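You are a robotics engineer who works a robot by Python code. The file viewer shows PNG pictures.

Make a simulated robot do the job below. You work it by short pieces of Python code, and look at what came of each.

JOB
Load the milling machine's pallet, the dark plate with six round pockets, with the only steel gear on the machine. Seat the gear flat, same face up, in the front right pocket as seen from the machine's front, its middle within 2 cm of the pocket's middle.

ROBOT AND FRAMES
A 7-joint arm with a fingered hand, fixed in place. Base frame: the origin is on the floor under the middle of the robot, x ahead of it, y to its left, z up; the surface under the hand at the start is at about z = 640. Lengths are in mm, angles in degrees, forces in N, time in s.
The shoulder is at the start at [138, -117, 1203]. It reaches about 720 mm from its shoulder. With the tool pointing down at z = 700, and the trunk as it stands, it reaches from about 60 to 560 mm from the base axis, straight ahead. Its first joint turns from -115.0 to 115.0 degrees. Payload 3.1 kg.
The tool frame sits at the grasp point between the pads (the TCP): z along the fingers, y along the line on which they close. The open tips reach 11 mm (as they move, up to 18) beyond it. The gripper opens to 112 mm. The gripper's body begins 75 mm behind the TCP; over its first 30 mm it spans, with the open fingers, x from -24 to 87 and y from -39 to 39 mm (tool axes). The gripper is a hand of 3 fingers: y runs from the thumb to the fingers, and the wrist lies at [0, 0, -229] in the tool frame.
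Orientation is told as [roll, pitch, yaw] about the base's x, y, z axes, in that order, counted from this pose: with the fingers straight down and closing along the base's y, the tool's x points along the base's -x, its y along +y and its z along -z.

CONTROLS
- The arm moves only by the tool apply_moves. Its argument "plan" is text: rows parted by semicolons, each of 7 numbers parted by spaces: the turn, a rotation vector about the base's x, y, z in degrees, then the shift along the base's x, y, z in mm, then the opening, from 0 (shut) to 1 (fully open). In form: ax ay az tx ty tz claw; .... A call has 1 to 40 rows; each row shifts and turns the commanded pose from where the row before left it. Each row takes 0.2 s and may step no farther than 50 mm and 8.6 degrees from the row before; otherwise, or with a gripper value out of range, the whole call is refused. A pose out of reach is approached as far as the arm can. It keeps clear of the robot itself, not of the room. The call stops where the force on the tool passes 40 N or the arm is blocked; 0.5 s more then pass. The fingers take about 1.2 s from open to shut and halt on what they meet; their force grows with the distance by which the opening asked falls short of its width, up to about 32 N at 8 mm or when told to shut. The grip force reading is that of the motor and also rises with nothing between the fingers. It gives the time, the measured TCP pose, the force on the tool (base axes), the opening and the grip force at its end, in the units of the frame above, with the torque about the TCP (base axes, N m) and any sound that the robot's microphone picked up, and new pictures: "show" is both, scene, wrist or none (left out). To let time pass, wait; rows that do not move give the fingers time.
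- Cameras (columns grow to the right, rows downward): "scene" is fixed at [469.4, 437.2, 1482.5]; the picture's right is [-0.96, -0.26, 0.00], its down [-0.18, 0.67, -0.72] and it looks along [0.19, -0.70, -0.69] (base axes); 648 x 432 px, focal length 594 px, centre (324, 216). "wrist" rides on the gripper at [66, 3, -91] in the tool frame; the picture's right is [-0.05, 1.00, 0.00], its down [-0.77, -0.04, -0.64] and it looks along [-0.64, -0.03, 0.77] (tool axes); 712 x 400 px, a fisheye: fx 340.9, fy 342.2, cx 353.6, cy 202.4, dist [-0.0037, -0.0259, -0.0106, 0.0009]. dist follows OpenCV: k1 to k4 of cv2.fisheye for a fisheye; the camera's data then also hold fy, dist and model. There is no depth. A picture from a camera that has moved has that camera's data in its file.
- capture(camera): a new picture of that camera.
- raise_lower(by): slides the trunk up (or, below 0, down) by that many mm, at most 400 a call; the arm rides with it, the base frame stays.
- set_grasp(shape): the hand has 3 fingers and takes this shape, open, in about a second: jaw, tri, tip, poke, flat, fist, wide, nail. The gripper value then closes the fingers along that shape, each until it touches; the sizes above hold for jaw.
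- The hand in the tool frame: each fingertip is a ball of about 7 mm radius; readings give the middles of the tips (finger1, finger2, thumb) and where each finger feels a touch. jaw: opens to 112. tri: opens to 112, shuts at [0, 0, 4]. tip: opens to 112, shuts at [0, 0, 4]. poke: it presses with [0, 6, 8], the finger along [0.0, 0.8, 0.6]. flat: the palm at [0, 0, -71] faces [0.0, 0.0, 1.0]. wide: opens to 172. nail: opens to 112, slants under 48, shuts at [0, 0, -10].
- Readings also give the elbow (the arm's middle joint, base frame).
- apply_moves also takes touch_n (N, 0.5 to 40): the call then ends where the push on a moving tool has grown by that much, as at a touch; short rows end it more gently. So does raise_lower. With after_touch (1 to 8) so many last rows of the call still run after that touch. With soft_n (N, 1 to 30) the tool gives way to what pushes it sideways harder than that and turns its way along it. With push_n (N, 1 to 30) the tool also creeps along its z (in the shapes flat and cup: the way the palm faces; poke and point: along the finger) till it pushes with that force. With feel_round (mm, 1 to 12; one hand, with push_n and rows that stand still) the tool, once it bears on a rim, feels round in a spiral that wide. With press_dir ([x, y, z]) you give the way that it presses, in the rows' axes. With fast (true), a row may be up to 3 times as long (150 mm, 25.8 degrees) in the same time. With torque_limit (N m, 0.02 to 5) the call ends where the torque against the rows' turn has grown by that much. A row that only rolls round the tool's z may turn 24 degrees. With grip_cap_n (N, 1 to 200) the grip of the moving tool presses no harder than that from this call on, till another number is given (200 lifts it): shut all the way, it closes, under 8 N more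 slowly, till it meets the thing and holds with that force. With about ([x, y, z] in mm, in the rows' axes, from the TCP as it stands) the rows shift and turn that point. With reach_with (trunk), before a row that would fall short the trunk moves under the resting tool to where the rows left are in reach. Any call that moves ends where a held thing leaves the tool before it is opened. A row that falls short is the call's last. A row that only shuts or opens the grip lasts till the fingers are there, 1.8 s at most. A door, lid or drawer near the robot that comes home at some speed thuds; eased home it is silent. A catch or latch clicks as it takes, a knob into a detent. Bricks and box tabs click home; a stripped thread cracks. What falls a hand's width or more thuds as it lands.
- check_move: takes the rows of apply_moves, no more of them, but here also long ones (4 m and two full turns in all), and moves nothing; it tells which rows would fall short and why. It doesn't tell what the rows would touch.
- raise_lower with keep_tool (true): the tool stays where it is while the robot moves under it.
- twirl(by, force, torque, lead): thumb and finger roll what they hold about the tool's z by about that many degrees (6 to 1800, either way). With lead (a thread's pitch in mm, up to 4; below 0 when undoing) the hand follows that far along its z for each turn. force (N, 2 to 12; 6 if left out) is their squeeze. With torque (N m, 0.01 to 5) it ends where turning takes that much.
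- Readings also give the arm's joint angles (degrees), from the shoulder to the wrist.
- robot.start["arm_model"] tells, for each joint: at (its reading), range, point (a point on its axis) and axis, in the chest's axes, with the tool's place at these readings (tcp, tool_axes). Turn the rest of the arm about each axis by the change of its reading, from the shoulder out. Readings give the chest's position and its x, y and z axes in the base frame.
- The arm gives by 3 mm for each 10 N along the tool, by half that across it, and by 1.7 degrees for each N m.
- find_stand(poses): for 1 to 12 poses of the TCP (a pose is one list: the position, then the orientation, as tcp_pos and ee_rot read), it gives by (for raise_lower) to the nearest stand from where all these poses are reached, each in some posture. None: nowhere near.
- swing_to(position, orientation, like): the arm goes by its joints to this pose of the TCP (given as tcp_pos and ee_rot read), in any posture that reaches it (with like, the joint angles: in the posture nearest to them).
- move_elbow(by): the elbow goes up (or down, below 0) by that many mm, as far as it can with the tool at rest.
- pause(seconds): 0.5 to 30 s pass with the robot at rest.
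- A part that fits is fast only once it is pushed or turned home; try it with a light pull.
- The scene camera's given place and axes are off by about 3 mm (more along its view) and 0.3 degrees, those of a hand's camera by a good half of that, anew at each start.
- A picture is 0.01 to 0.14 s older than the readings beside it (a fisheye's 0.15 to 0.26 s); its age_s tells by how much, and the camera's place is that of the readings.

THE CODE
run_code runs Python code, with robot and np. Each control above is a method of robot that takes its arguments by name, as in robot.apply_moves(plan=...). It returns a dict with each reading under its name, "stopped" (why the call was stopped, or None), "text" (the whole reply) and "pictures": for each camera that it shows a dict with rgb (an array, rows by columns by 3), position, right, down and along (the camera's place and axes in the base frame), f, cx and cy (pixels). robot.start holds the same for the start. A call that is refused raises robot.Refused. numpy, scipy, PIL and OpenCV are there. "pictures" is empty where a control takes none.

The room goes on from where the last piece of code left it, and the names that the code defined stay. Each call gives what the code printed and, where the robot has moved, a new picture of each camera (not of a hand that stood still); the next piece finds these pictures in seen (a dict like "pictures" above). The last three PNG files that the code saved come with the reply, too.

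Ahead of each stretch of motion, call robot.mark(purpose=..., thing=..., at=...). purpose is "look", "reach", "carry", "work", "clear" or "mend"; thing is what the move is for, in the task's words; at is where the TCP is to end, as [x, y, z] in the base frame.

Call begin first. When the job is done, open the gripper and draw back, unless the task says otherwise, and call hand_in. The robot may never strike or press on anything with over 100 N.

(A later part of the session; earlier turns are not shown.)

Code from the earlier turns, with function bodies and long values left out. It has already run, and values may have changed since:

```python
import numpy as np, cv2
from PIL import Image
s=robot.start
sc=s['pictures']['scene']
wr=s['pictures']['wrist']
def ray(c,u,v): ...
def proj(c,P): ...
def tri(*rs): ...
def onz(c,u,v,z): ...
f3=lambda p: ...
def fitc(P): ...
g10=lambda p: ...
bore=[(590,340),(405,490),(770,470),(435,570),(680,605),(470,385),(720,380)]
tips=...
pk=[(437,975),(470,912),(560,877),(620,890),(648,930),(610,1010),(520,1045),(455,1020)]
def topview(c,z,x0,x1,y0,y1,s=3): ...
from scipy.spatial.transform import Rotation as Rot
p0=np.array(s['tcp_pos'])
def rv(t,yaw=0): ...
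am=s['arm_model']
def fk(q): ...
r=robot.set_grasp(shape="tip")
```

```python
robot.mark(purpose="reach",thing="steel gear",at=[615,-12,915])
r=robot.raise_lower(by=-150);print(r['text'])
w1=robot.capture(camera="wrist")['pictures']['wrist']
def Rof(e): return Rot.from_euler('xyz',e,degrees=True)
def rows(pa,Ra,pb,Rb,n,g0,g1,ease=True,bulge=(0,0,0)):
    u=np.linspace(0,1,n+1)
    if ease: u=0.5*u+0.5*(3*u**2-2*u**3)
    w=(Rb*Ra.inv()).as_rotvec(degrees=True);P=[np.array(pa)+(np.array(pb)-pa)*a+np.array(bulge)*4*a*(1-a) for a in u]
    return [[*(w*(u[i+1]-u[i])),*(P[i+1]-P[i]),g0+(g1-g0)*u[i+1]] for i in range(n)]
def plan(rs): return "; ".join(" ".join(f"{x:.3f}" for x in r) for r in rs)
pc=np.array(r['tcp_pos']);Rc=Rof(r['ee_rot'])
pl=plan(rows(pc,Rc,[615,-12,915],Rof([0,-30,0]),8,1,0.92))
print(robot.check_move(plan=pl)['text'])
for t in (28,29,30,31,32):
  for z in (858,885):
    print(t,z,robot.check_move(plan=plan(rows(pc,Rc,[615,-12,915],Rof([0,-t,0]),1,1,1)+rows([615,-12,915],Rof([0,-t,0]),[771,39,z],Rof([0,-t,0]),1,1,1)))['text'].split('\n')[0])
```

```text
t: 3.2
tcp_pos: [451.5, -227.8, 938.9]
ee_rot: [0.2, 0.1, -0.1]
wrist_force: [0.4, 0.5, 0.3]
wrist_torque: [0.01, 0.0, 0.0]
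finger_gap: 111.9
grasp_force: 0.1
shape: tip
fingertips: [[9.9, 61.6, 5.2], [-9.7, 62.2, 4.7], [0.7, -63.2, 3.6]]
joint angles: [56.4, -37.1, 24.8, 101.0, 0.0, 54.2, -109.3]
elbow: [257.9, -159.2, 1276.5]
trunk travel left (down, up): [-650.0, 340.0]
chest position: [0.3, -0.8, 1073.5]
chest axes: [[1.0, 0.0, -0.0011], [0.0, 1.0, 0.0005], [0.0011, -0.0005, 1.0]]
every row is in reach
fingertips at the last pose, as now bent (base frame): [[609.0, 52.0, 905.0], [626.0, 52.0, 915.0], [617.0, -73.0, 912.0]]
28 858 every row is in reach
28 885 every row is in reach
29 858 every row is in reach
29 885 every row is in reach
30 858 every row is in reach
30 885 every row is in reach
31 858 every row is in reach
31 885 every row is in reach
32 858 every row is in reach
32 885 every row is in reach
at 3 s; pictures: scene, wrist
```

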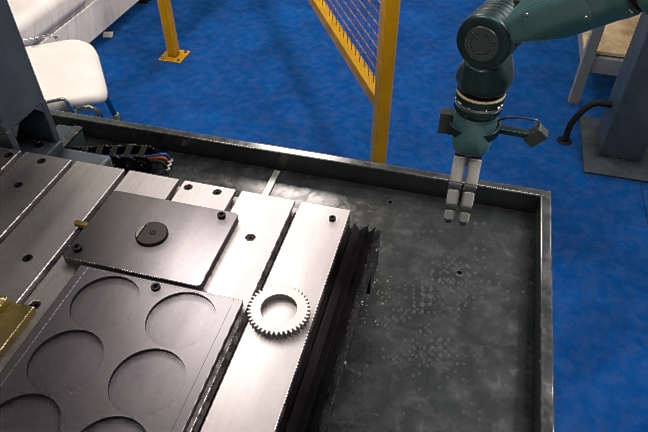

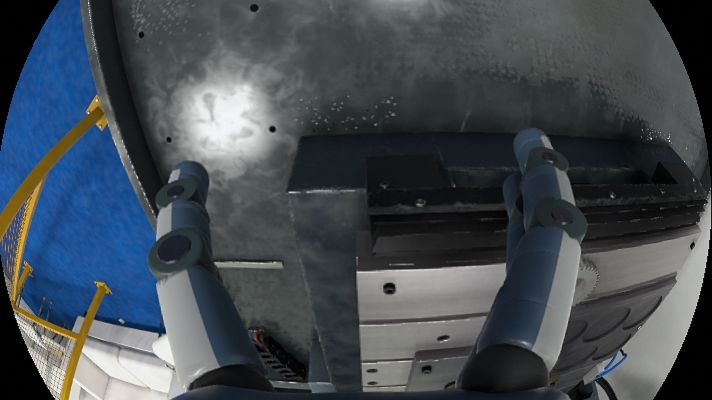

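```python
s1=seen['scene']
robot.mark(purpose="reach",thing="steel gear",at=[618,-9,912])
r=robot.apply_moves(plan=plan(rows(pc,Rc,[618,-9,912],Rof([0,-30,0]),8,1,0.9)),show="both");print(r['text'])
w2=robot.capture(camera="wrist")['pictures']['wrist']
Image.fromarray(w2['rgb']).resize((2136,1200),Image.BICUBIC).save('w2.png')
```

```text
t: 5.4
tcp_pos: [620.1, -7.1, 908.7]
ee_rot: [-0.1, -30.0, 0.3]
wrist_force: [1.2, 0.5, 0.7]
wrist_torque: [-0.02, -0.02, -0.02]
finger_gap: 99.4
grasp_force: 0.2
shape: tip
fingertips: [[9.5, 56.5, 4.0], [-10.1, 57.3, 3.8], [0.1, -58.2, 4.4]]
joint angles: [29.6, -40.5, 31.7, 107.0, -24.9, 12.7, -56.4]
elbow: [330.9, -42.5, 1256.5]
joints allow a turn about the tool's z of: [300.0, -120.0]
trunk travel left (down, up): [-650.0, 340.0]
chest position: [1.5, 1.0, 1074.9]
chest axes: [[1.0, 0.0, -0.0017], [0.0, 1.0, -0.0005], [0.0017, 0.0005, 1.0]]
at 5 s; pictures: scene, wrist
```

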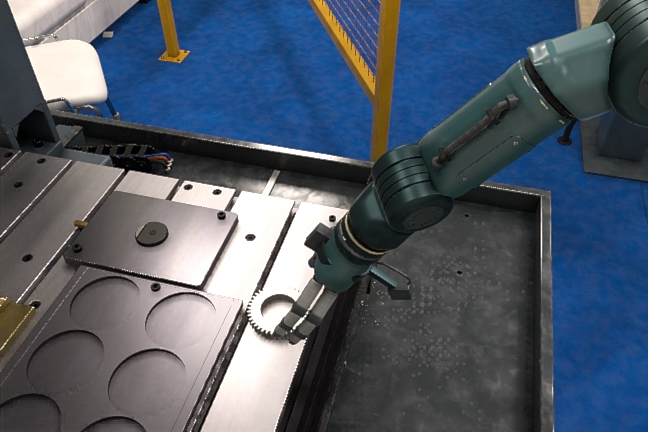

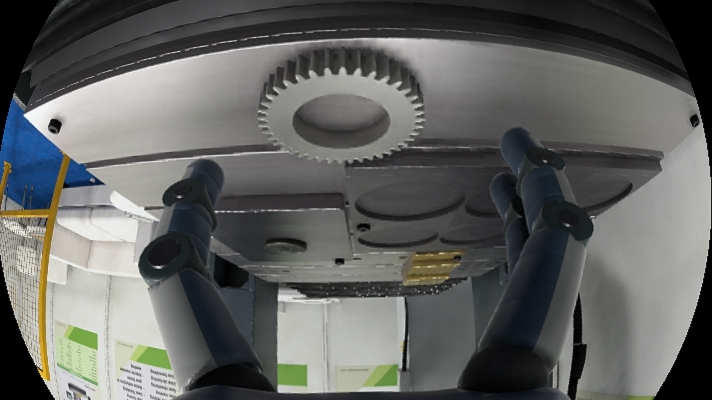

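```python
print({a:b for a,b in w2.items() if a!='rgb'})
ws=[robot.capture(camera="wrist")['pictures']['wrist'] for _ in range(4)]
w2=dict(ws[0]);w2['rgb']=np.mean([w['rgb'] for w in ws],0).round().astype(np.uint8)
def crop(c,x0,y0,x1,y1,k,name,gam=1.0):
    im=Image.fromarray((255*(c['rgb'][y0:y1,x0:x1]/255.)**gam).astype(np.uint8)).resize(((x1-x0)*k,(y1-y0)*k),Image.BICUBIC);im.save(name)
    return lambda p:(x0+(p[0]+.5)/k-.5,y0+(p[1]+.5)/k-.5)
ca=crop(w2,245,25,445,175,8,'a.png')
cb=crop(w2,300,140,520,290,8,'b.png',0.7)
```

```text
{'position': array([515.5,  -4.4, 954.3]), 'right': array([0.0352, 0.9991, 0.023 ]), 'down': array([ 0.3499, -0.0339,  0.9362]), 'along': array([ 0.9361, -0.025 , -0.3508]), 'f': 340.9, 'cx': 353.6, 'cy': 202.4, 'fy': 342.2, 'dist': array([-0.0037, -0.0259, -0.0106,  0.0009]), 'model': 'fisheye', 'age_s': 0.219}
at 5 s; pictures: a.png, b.png
```

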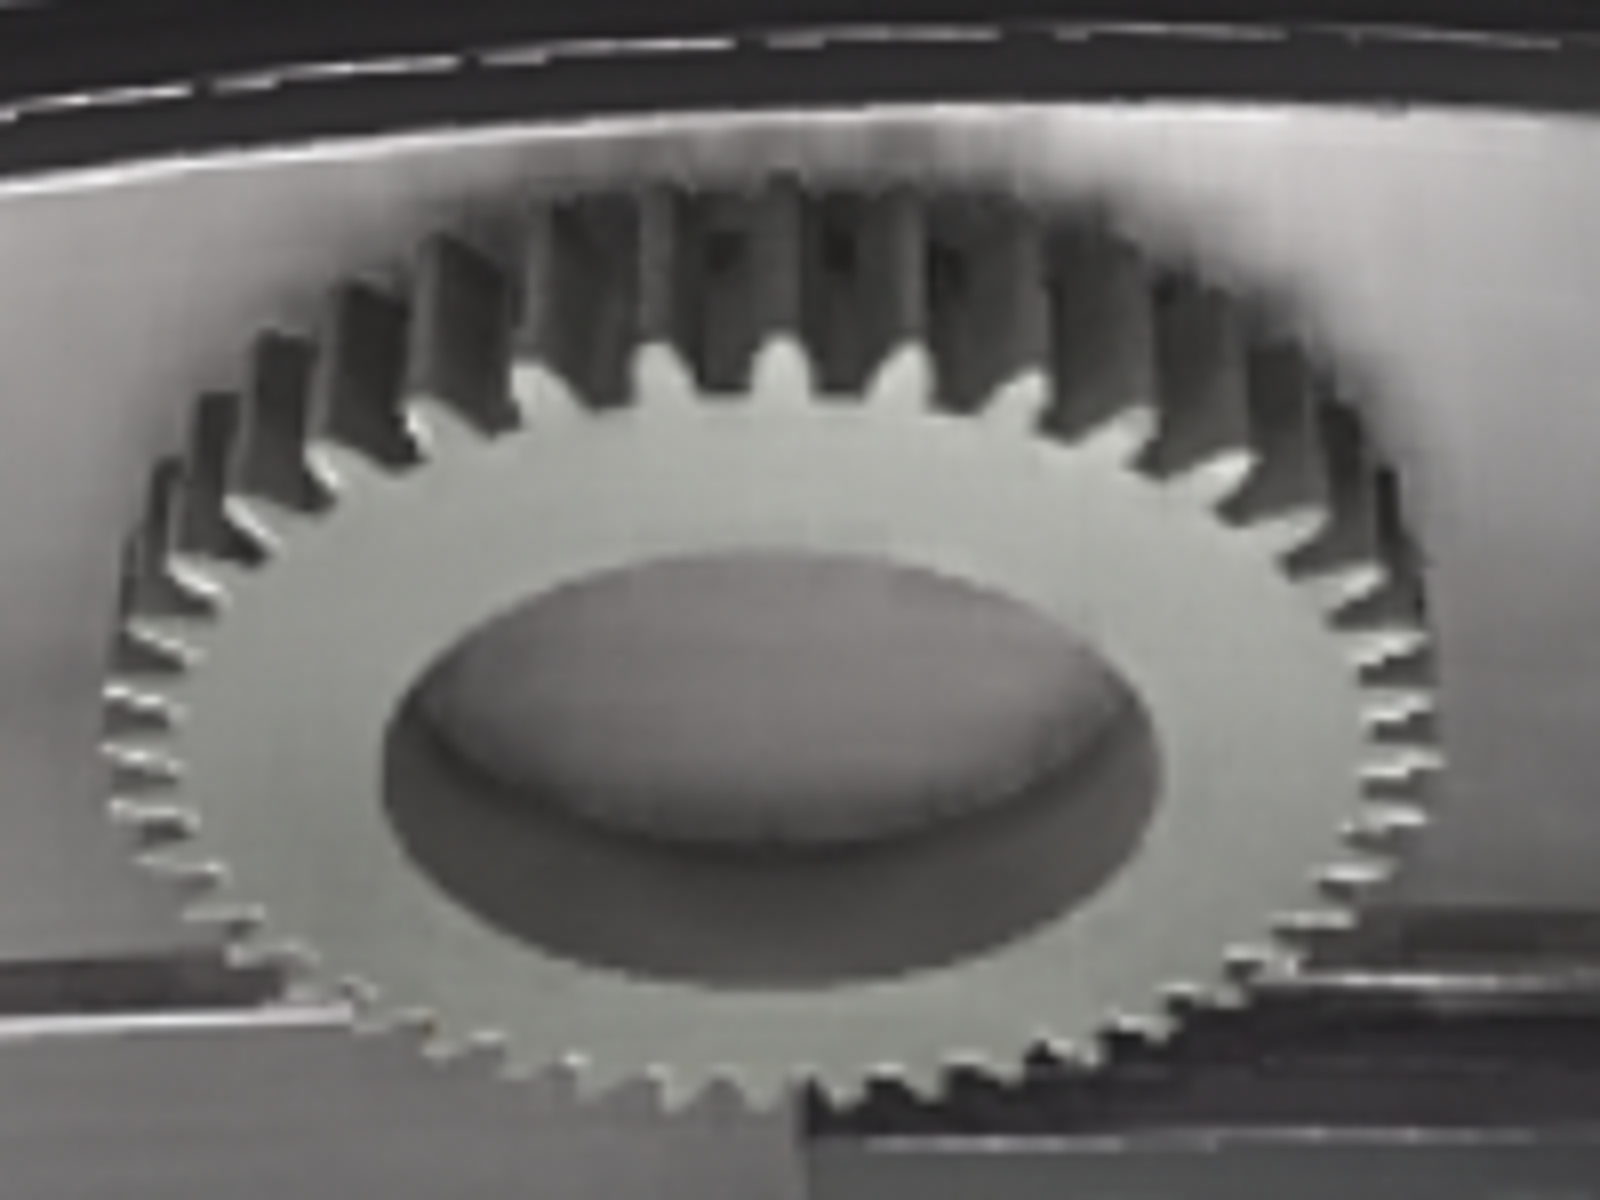

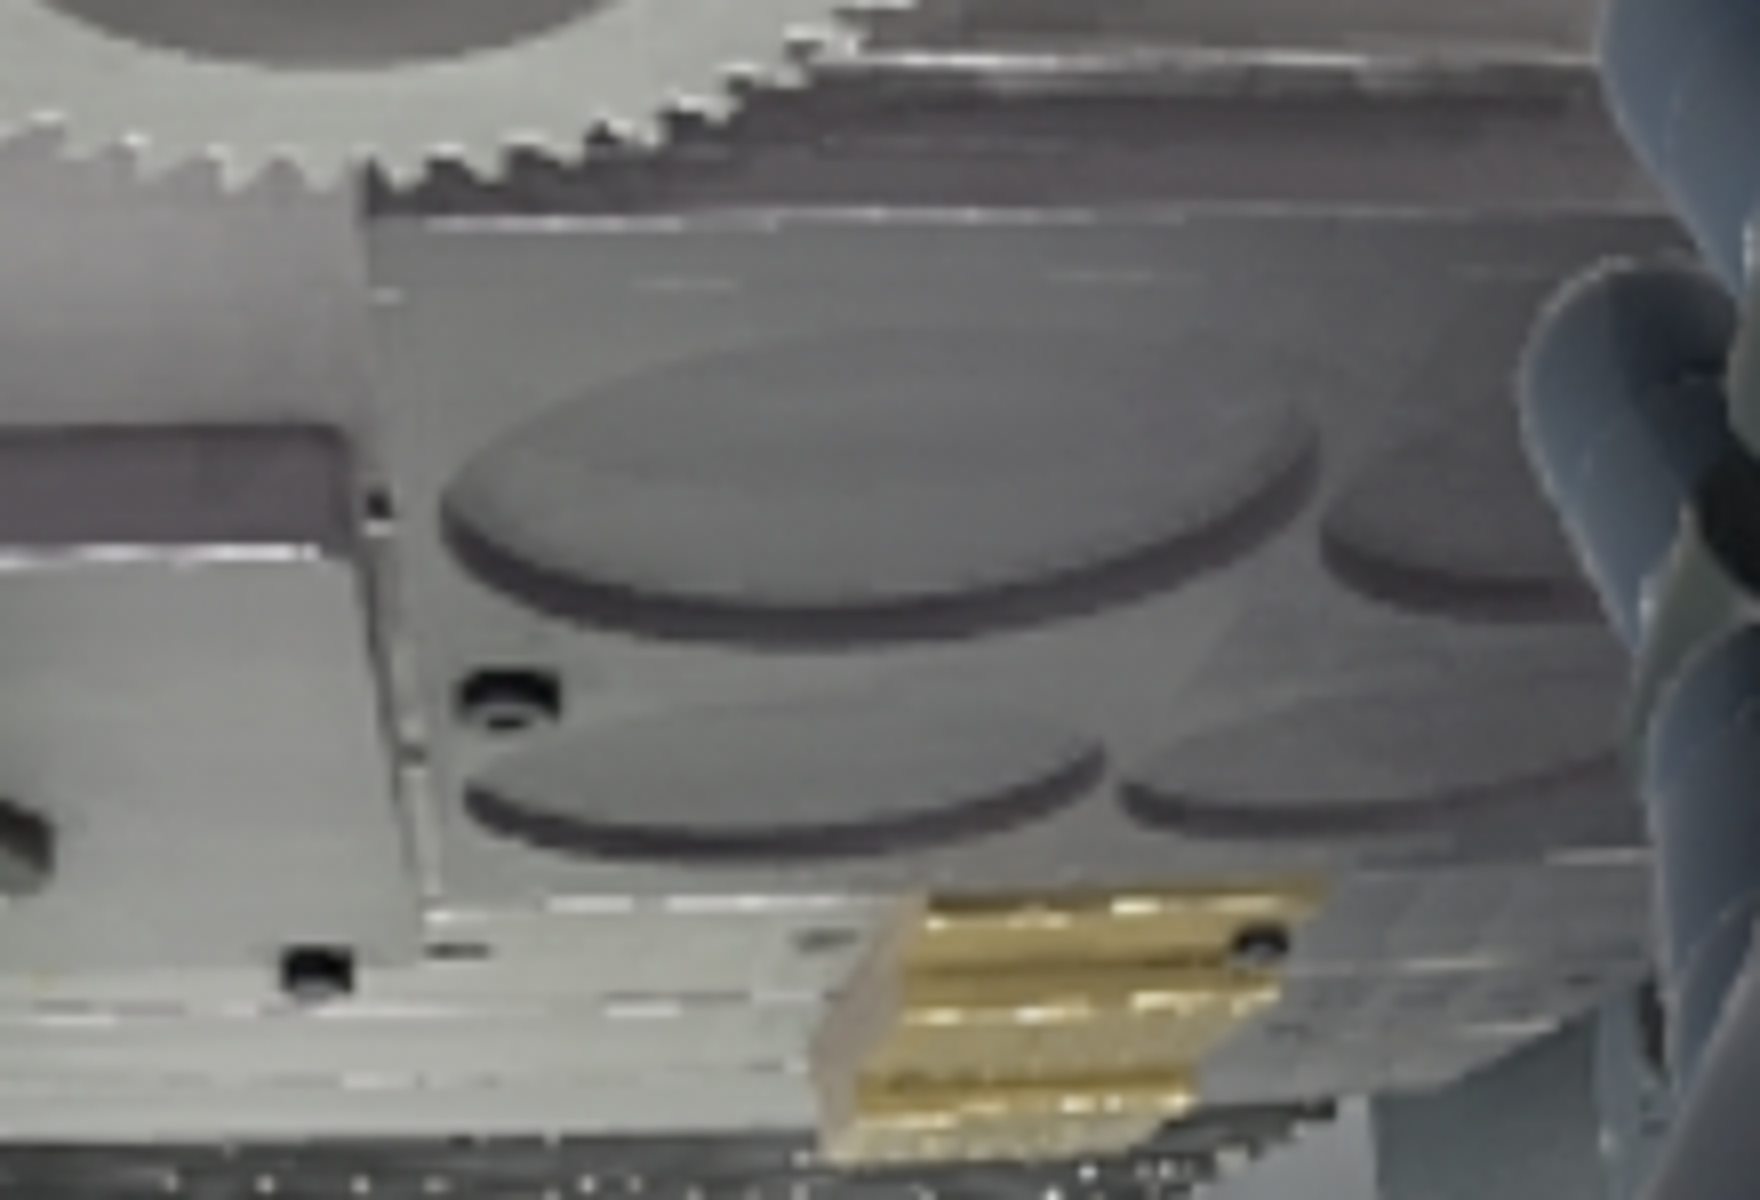

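```python
wb=[(380,770),(420,690),(520,600),(650,560),(780,548),(900,558),(1030,605),(1120,680),(1167,765),(1130,865),(1020,945),(900,982),(770,992),(640,980),(520,940),(420,862)]
wt=[(785,333),(657,342),(530,362),(412,398),(310,445),(225,500),(165,560),(122,625),(100,688),(100,748),(915,343),(1037,368),(1152,408),(1253,455),(1325,512),(1385,570),(1427,637),(1445,760),(675,1112),(762,1114),(845,1110),(930,1100),(1015,1087)]
for z in (850,852,854,856,858):
    a=fitc([onz(w2,*ca(p),z) for p in wb]);b=fitc([onz(w2,*ca(p),z) for p in wt]);c_=fitc([onz(sc,*g10(p),z) for p in bore])
    print(z,a[:2],np.abs(a[2]).max(),b[:2],np.abs(b[2]).max(),'scene',c_[:2])
def below(c,top,bot,z):
    P=onz(c,*top,z);o,d=ray(c,*bot);t=((P[:2]-o[:2])@d[:2])/(d[:2]@d[:2]);return (z-(o+t*d)[2]).round(1),P.round(1)
print('gear th',below(w2,ca((785,333)),ca((785,175)),854),below(w2,ca((770,992)),ca((770,850)),854),below(w2,ca((412,398)),ca((430,232)),854))
wp=[(440,515),(480,575),(580,620),(700,643),(820,650),(950,640),(1100,605),(1230,545),(1322,450),(520,420),(650,368),(800,338),(950,328)]
for z in (850,852,854,856,858):
    a=fitc([onz(w2,*cb(p),z) for p in wp]);print(z,a[:2],np.abs(a[2]).max(),'scene',fitc([onz(sc,*f3(p),z) for p in pk])[:2])
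print('pocket depth',below(w2,cb((820,650)),cb((820,605)),854))
print('pallet th',below(w2,cb((1250,212)),cb((1250,92)),854))
print('plate th',below(w2,cb((200,552)),cb((200,425)),856))
o=ray(w2,*cb((510,715)));print(tri(o,ray(sc,*f3((466,859)))))
print(tri(ray(w2,*cb((372,222))),ray(sc,40+1418.5/7-.5,230+492.5/7-.5)))
print(tri(ray(w2,55,128),ray(sc,*f3((996,653)))))
```

```text
850 (array([671.8, -14.2]), np.float64(27.0)) 0.8 (array([672.6, -14.6]), np.float64(46.7)) 0.8 scene (array([654.7, -13. ]), np.float64(23.9))
852 (array([668.8, -14. ]), np.float64(26.5)) 0.8 (array([669.6, -14.4]), np.float64(45.8)) 0.8 scene (array([654.2, -11.5]), np.float64(23.8))
854 (array([665.8, -13.8]), np.float64(25.9)) 0.8 (array([666.6, -14.2]), np.float64(44.9)) 0.8 scene (array([653.6, -10.1]), np.float64(23.8))
856 (array([662.8, -13.6]), np.float64(25.4)) 0.8 (array([663.6, -14. ]), np.float64(44.0)) 0.8 scene (array([653. ,  -8.7]), np.float64(23.7))
858 (array([659.8, -13.4]), np.float64(24.9)) 0.7 (array([660.5, -13.8]), np.float64(43.1)) 0.7 scene (array([652.4,  -7.3]), np.float64(23.6))
gear th (np.float64(12.4), array([621.4, -10.4, 854. ])) (np.float64(12.5), array([691.8, -15.9, 854. ])) (np.float64(13.0), array([624.6, -30.7, 854. ]))
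850 (array([801.3,  38.2]), np.float64(49.9)) 2.4 scene (array([772. ,  36.9]), np.float64(44.9))
852 (array([795.8,  37.4]), np.float64(49.0)) 2.3 scene (array([771.1,  38.2]), np.float64(44.7))
854 (array([790.3,  36.6]), np.float64(48.0)) 2.3 scene (array([770.1,  39.4]), np.float64(44.6))
856 (array([784.8,  35.8]), np.float64(47.1)) 2.2 scene (array([769.1,  40.7]), np.float64(44.5))
858 (array([779.4,  34.9]), np.float64(46.1)) 2.2 scene (array([768.2,  42. ]), np.float64(44.3))
pocket depth (np.float64(5.9), array([840. ,  34.9, 854. ]))
pallet th (np.float64(11.4), array([719.5,  60.5, 854. ]))
plate th (np.float64(14.7), array([790.4, -36.9, 856. ]))
(array([ 8.25185117e+02, -7.05381447e-01,  8.62143291e+02]), [np.float64(4.5115487129332275), np.float64(4.511548712933129)])
(array([704.69657277, -11.21980219, 857.6131108 ]), [np.float64(3.2986164213930684), np.float64(3.298616421393063)])
(array([ 628.88580251, -194.51601238,  854.82361416]), [np.float64(0.7490582434592941), np.float64(0.749058243459392)])
at 5 s; pictures: none, as the robot has not moved
```

```python
cw1=crop(w1,340,230,712,400,5,'a.png',0.8)
cw2=crop(w2,0,80,360,300,5,'b.png',0.8)
cw3=crop(w2,352,80,712,300,5,'c.png',0.8)
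s2=robot.capture(camera="scene")['pictures']['scene']
```

```text
at 5 s; pictures: a.png, b.png, c.png
```

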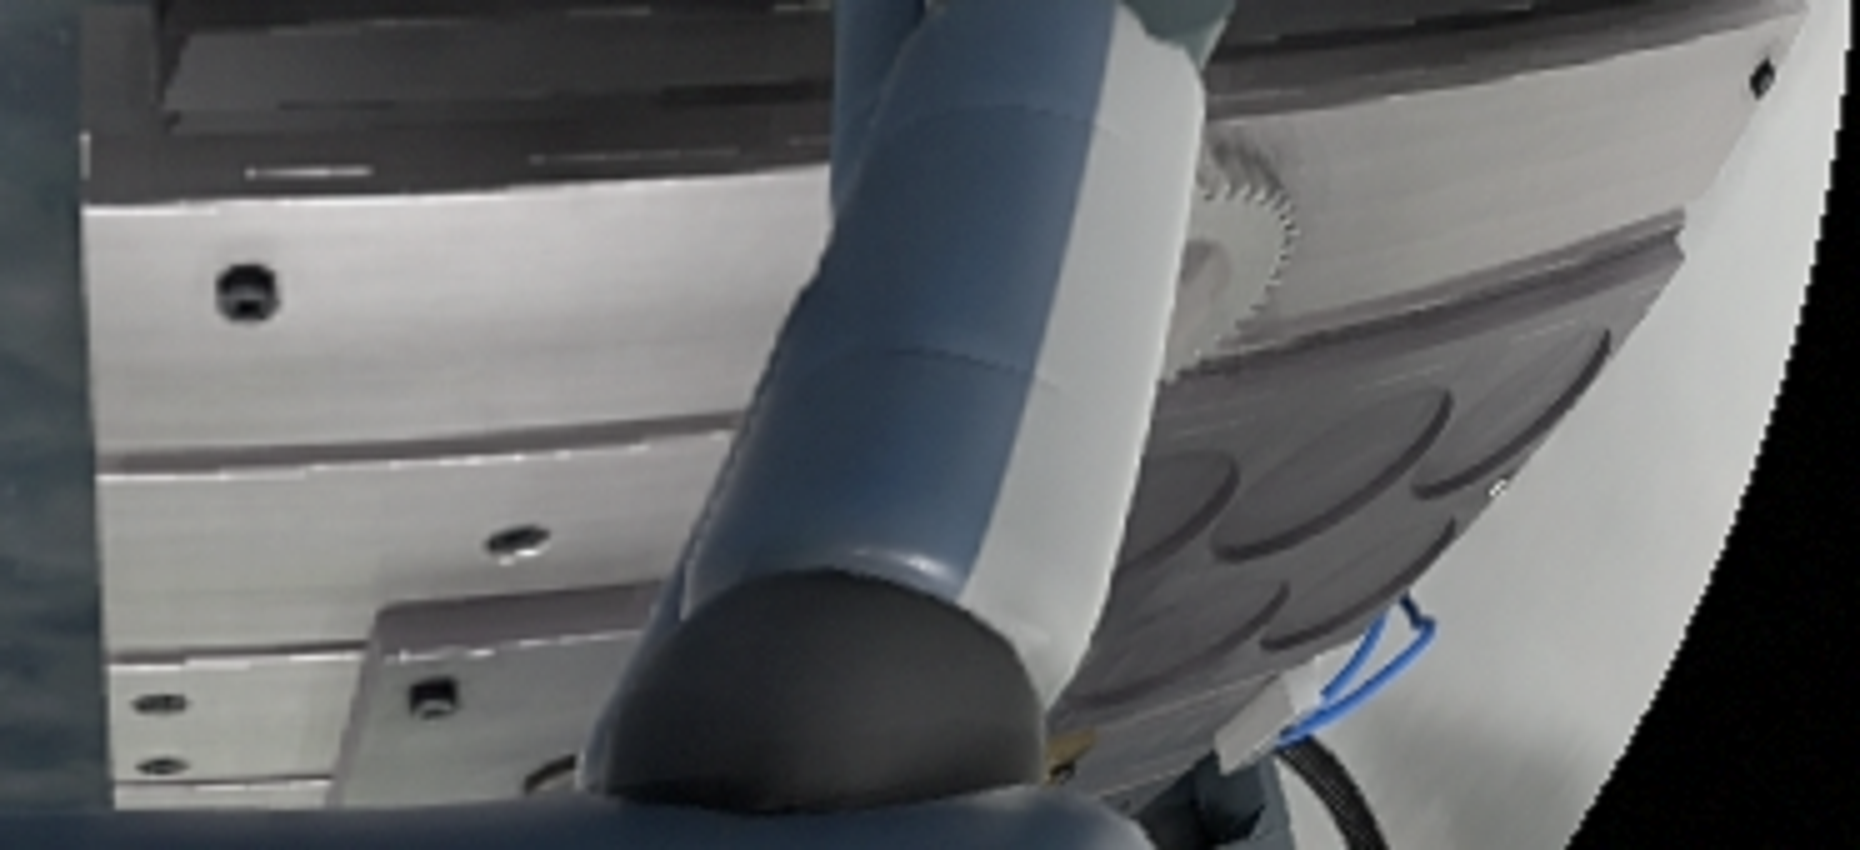

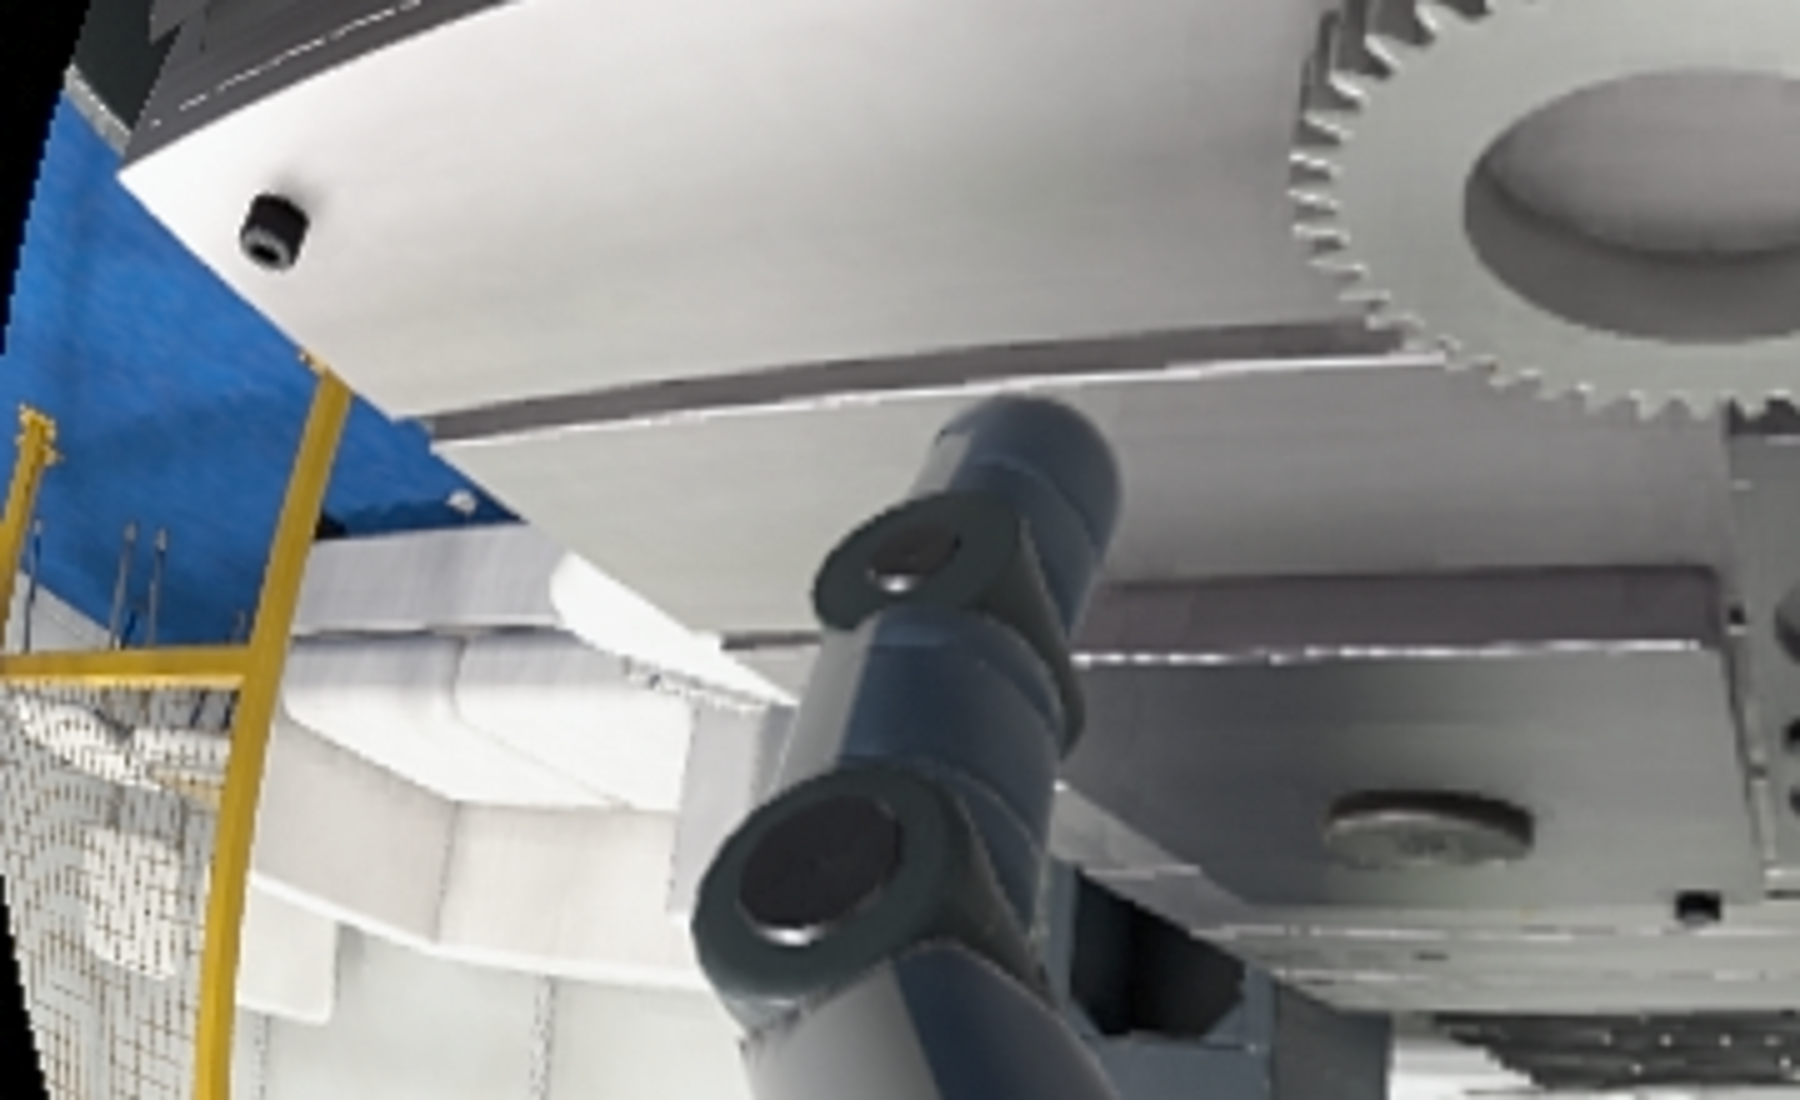

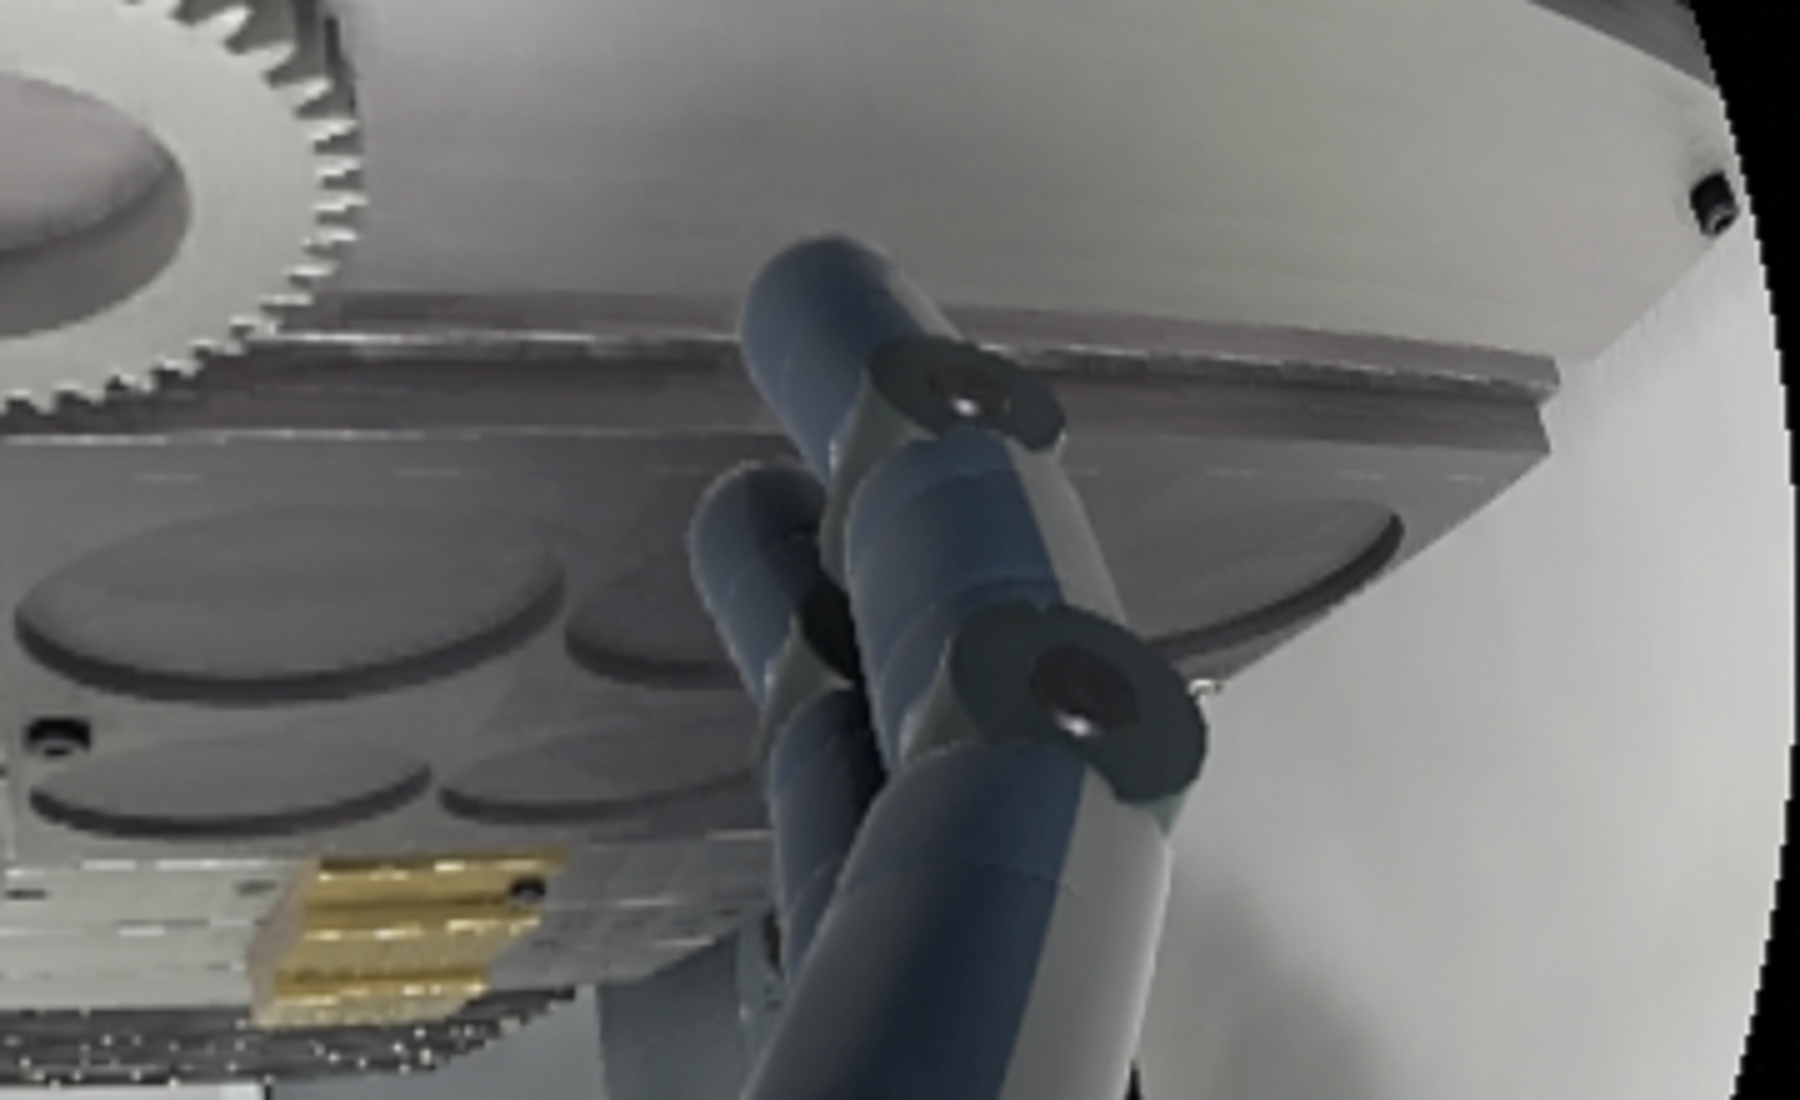

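```python
from scipy.optimize import least_squares
p7=lambda p:(40+(p[0]+.5)/7-.5,230+(p[1]+.5)/7-.5)
obs={'A':{'sc':f3((996,653)),'wr':f3((1139,565)),'w1':cw1((247,305)),'w2':cw2((268,251))},
'B':{'sc':f3((1049,630)),'wr':f3((1068,512)),'w1':cw1((84,207)),'w2':cw2((118,176))},
'C':{'sc':f3((750,712)),'wr':f3((1277,735)),'w1':cw1((518,541))},
'D':{'sc':f3((664,644)),'wr':f3((1241,836)),'w1':cw1((433,708))},
'E':{'sc':f3((458,697)),'wr':f3((1338,915)),'w2':cw2((1430,850))},
'F':{'sc':p7((260,116)),'wr':f3((1392,988)),'w2':cw2((1697,918))},
'G':{'sc':p7((810,392)),'wr':f3((1495,851)),'w2':cb((510,720))},
'H':{'sc':f3((651,576)),'wr':f3((1106,853)),'w1':cw1((160,703))},
'I':{'sc':f3((564,561)),'wr':f3((1109,905)),'w1':cw1((162,766))},
'J':{'sc':f3((903,606)),'wr':f3((1076,665)),'w1':cw1((96,457)),'w2':cw2((392,417))},
'K':{'wr':f3((1949,549)),'w1':cw1((1765,86)),'w2':cw3((1717,220))},
'L':{'sc':p7((1418,492)),'w2':cb((372,222))},
'M':{'w1':cw1((1685,257)),'w2':cw3((1550,452))}}
cams={'sc':sc,'wr':wr,'w1':w1,'w2':w2}
def adj(c,d):
    c=dict(c);A=np.array([c['right'],c['down'],c['along']]).T
    U,_,V=np.linalg.svd(A);A=U@V
    c['position']=np.array(c['position'])+A@d[:3];A=A@Rot.from_rotvec(np.radians(d[3:6])).as_matrix()
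    c['right'],c['down'],c['along']=A.T;return c
pkp=[(735,680),(745,612),(800,540),(900,468),(1030,432),(1130,445),(1200,495),(1232,565),(770,745),(850,810),(960,830)]
circ={'bore':{'sc':[g10(p) for p in bore],'w2':[ca(p) for p in wb]},'tips':{'sc':[g10(p) for p in tips],'w2':[ca(p) for p in wt]},'pk':{'sc':[p7(p) for p in pkp],'w2':[cb(p) for p in wp]}}
names=list(obs)
def unpack(x):
    C={'sc':adj(sc,x[:6])}
    for i,k in enumerate([k for k in cams if k!='sc']): C[k]=adj(adj(cams[k],x[6:12]),pp[i] if (pp:=x[-6*(len(cams)-1):].reshape(-1,6)) is not None else 0)
    return C,x[12:21],x[21:21+3*len(names)].reshape(-1,3)
def res(x):
    C,g,P=unpack(x);R=[x[:6]/[3,3,5,.3,.3,.3],x[6:12]/[1.8,1.8,1.8,.18,.18,.18],(x[-6*(len(cams)-1):].reshape(-1,6)/[.5,.5,.5,.1,.1,.1]).ravel()]
    for i,n in enumerate(names):
        for k,uv in obs[n].items(): R.append((proj(C[k],P[i])[0]-uv)/0.6)
    for n,(cx,cy,cz,rr) in {'bore':(*g[:3],g[3]),'tips':(*g[:3],g[4]),'pk':tuple(g[5:9])}.items():
        a=np.linspace(0,2*np.pi,361);Q=np.c_[cx+rr*np.cos(a),cy+rr*np.sin(a),np.full(361,cz)]
        for k,pts in circ[n].items():
            U=proj(C[k],Q)
            for p in pts:
                j=np.argmin(((U[:-1]-p)**2).sum(1));t=U[j+1]-U[j-1 if j else -2];t/=np.linalg.norm(t);e=p-U[j]
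                R.append([(e[0]*t[1]-e[1]*t[0])/0.6])
    zt=[P[names.index(n),2] for n in 'BCHIJ'];R.append((np.array(zt)-np.mean(zt))/0.5)
    return np.concatenate(R)
x0=np.r_[np.zeros(12),653,-10,858,24,41,770,39,856,45,np.concatenate([tri(*[ray(cams[k],*uv) for k,uv in obs[n].items()])[0] for n in names]),np.zeros(18)]
sol=least_squares(res,x0,loss='soft_l1');x=sol.x;C,g,P=unpack(x)
np.set_printoptions(suppress=True,precision=2,linewidth=160)
print(sol.cost,len(sol.fun),x[:6],x[6:12],x[-18:]);print('gear',g[:5],'pocket',g[5:])
cov=np.linalg.inv(sol.jac.T@sol.jac);print('sd',np.sqrt(np.diag(cov))[12:21])
for i,n in enumerate(names): print(n,P[i],{k:(proj(C[k],P[i])[0]-uv).round(1) for k,uv in obs[n].items()})
Rt0=np.diag([-1,1,-1.])
def tipsW(r): return np.array(r['tcp_pos'])+np.array(r['fingertips'])@(Rof(r['ee_rot']).as_matrix()@Rt0).T
print(proj(C['w2'],tipsW(r)),cw3((822,320)),cw3((765,537)),cw2((1030,485)))
```

```text
33.647012044052474 200 [ 0.05 -3.26  5.1   0.12  0.11  0.17] [ 0.9  -0.57 -2.11  0.16  0.03 -0.3 ] [ 0.09 -0.03 -0.2  -0.03  0.09 -0.02 -0.08  0.21  0.11 -0.02 -0.04  0.03  0.05 -0.23 -0.03  0.16 -0.03 -0.08]
gear [652.42 -12.48 860.46  23.95  41.17] pocket [767.9   34.99 859.35  44.42]
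sd [2.06 2.14 2.11 0.21 0.3  2.42 2.25 2.15 0.33]
A [ 630.   -202.66  853.32] {'sc': array([-0.1,  0.1]), 'wr': array([ 0.1, -0.4]), 'w1': array([-0.1,  0.2]), 'w2': array([0., 0.])}
B [ 608.15 -230.49  847.74] {'sc': array([0.2, 0.9]), 'wr': array([-0.2,  0.2]), 'w1': array([0.1, 0.5]), 'w2': array([-0.2, -0.1])}
C [ 738.28 -135.18  847.94] {'sc': array([0.1, 0.3]), 'wr': array([0.2, 0.2]), 'w1': array([-0.3, -0.1])}
D [ 787.88 -150.87  868.83] {'sc': array([-0. , -0.2]), 'wr': array([ 0.2, -0. ]), 'w1': array([-0.1, -0.1])}
E [868.22 -87.86 871.15] {'sc': array([0.1, 0.1]), 'wr': array([0.4, 1.6]), 'w2': array([-0.2, -0.4])}
F [959.96 -36.02 869.48] {'sc': array([ 0., -0.]), 'wr': array([0.1, 0.2]), 'w2': array([ 0. , -0.1])}
G [822.97  -3.03 863.96] {'sc': array([-0.3, -0.1]), 'wr': array([ 0.4, -0.5]), 'w2': array([-0.2,  0.1])}
H [ 825.4  -218.16  847.81] {'sc': array([0.1, 0.1]), 'wr': array([ 0.1, -0. ]), 'w1': array([-0.1,  0.1])}
I [ 875.76 -217.3   847.85] {'sc': array([0. , 0.1]), 'wr': array([-0.2,  0.1]), 'w1': array([ 0.1, -0. ])}
J [ 687.57 -230.8   847.93] {'sc': array([ 0.1, -0.2]), 'wr': array([-0.8, -0.4]), 'w1': array([ 0.3, -1. ]), 'w2': array([0.5, 0.8])}
K [628.24 249.94 855.17] {'wr': array([-0. ,  0.1]), 'w1': array([-0.2,  0.1]), 'w2': array([ 0.2, -0.1])}
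L [702.78 -12.78 858.8 ] {'sc': array([0. , 0.9]), 'w2': array([-0.2,  0.2])}
M [694.06 255.6  863.58] {'w1': array([0.1, 0.1]), 'w2': array([-0., -0.])}
[[508.57 156.77]
 [499.69 200.16]
 [199.19 187.61]] (516.0, 143.6) (504.6, 187.0) (205.6, 176.6)
at 5 s; pictures: none, as the robot has not moved
```

```python
def ball(im,c,P,rad,x0,y0,k,col=(255,0,0)):
    o=np.array(c['position']);d=(P-o)/np.linalg.norm(P-o);a=np.cross(d,[0,0,1.]);a/=np.linalg.norm(a);b=np.cross(d,a)
    t=np.linspace(0,2*np.pi,60);U=proj(c,P+rad*(np.outer(np.cos(t),a)+np.outer(np.sin(t),b)))
    cv2.polylines(im,[np.round((U-[x0,y0]+.5)*k-.5).astype(np.int32)],True,col,1,cv2.LINE_AA)
def ring(im,c,P,rad,x0,y0,k,col=(0,255,0)):
    t=np.linspace(0,2*np.pi,120);U=proj(c,np.array(P)+rad*np.c_[np.cos(t),np.sin(t),0*t])
    cv2.polylines(im,[np.round((U-[x0,y0]+.5)*k-.5).astype(np.int32)],True,col,1,cv2.LINE_AA)
def zoom(c,x0,y0,x1,y1,k,gam=1): return np.array(Image.fromarray((255*(c['rgb'][y0:y1,x0:x1]/255.)**gam).astype(np.uint8)).resize(((x1-x0)*k,(y1-y0)*k),Image.BICUBIC))
r2=r
im=zoom(w2,140,30,580,260,4,.8)
for T in tipsW(r): ball(im,C['w2'],T,7,140,30,4);ball(im,w2,T,7,140,30,4,(255,255,0))
ring(im,C['w2'],g[:3],g[4],140,30,4);ring(im,C['w2'],g[5:8],g[8],140,30,4)
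Image.fromarray(im).save('a.png')
im=zoom(s2,230,260,370,370,10,.8)
for T in tipsW(r): ball(im,C['sc'],T,7,230,260,10)
Image.fromarray(im).save('b.png')
im=zoom(sc,440,80,520,150,12,.8)
for T in tipsW(s): ball(im,C['sc'],T,7,440,80,12)
Image.fromarray(im).save('c.png')
```

```text
at 5 s; pictures: a.png, b.png, c.png
```

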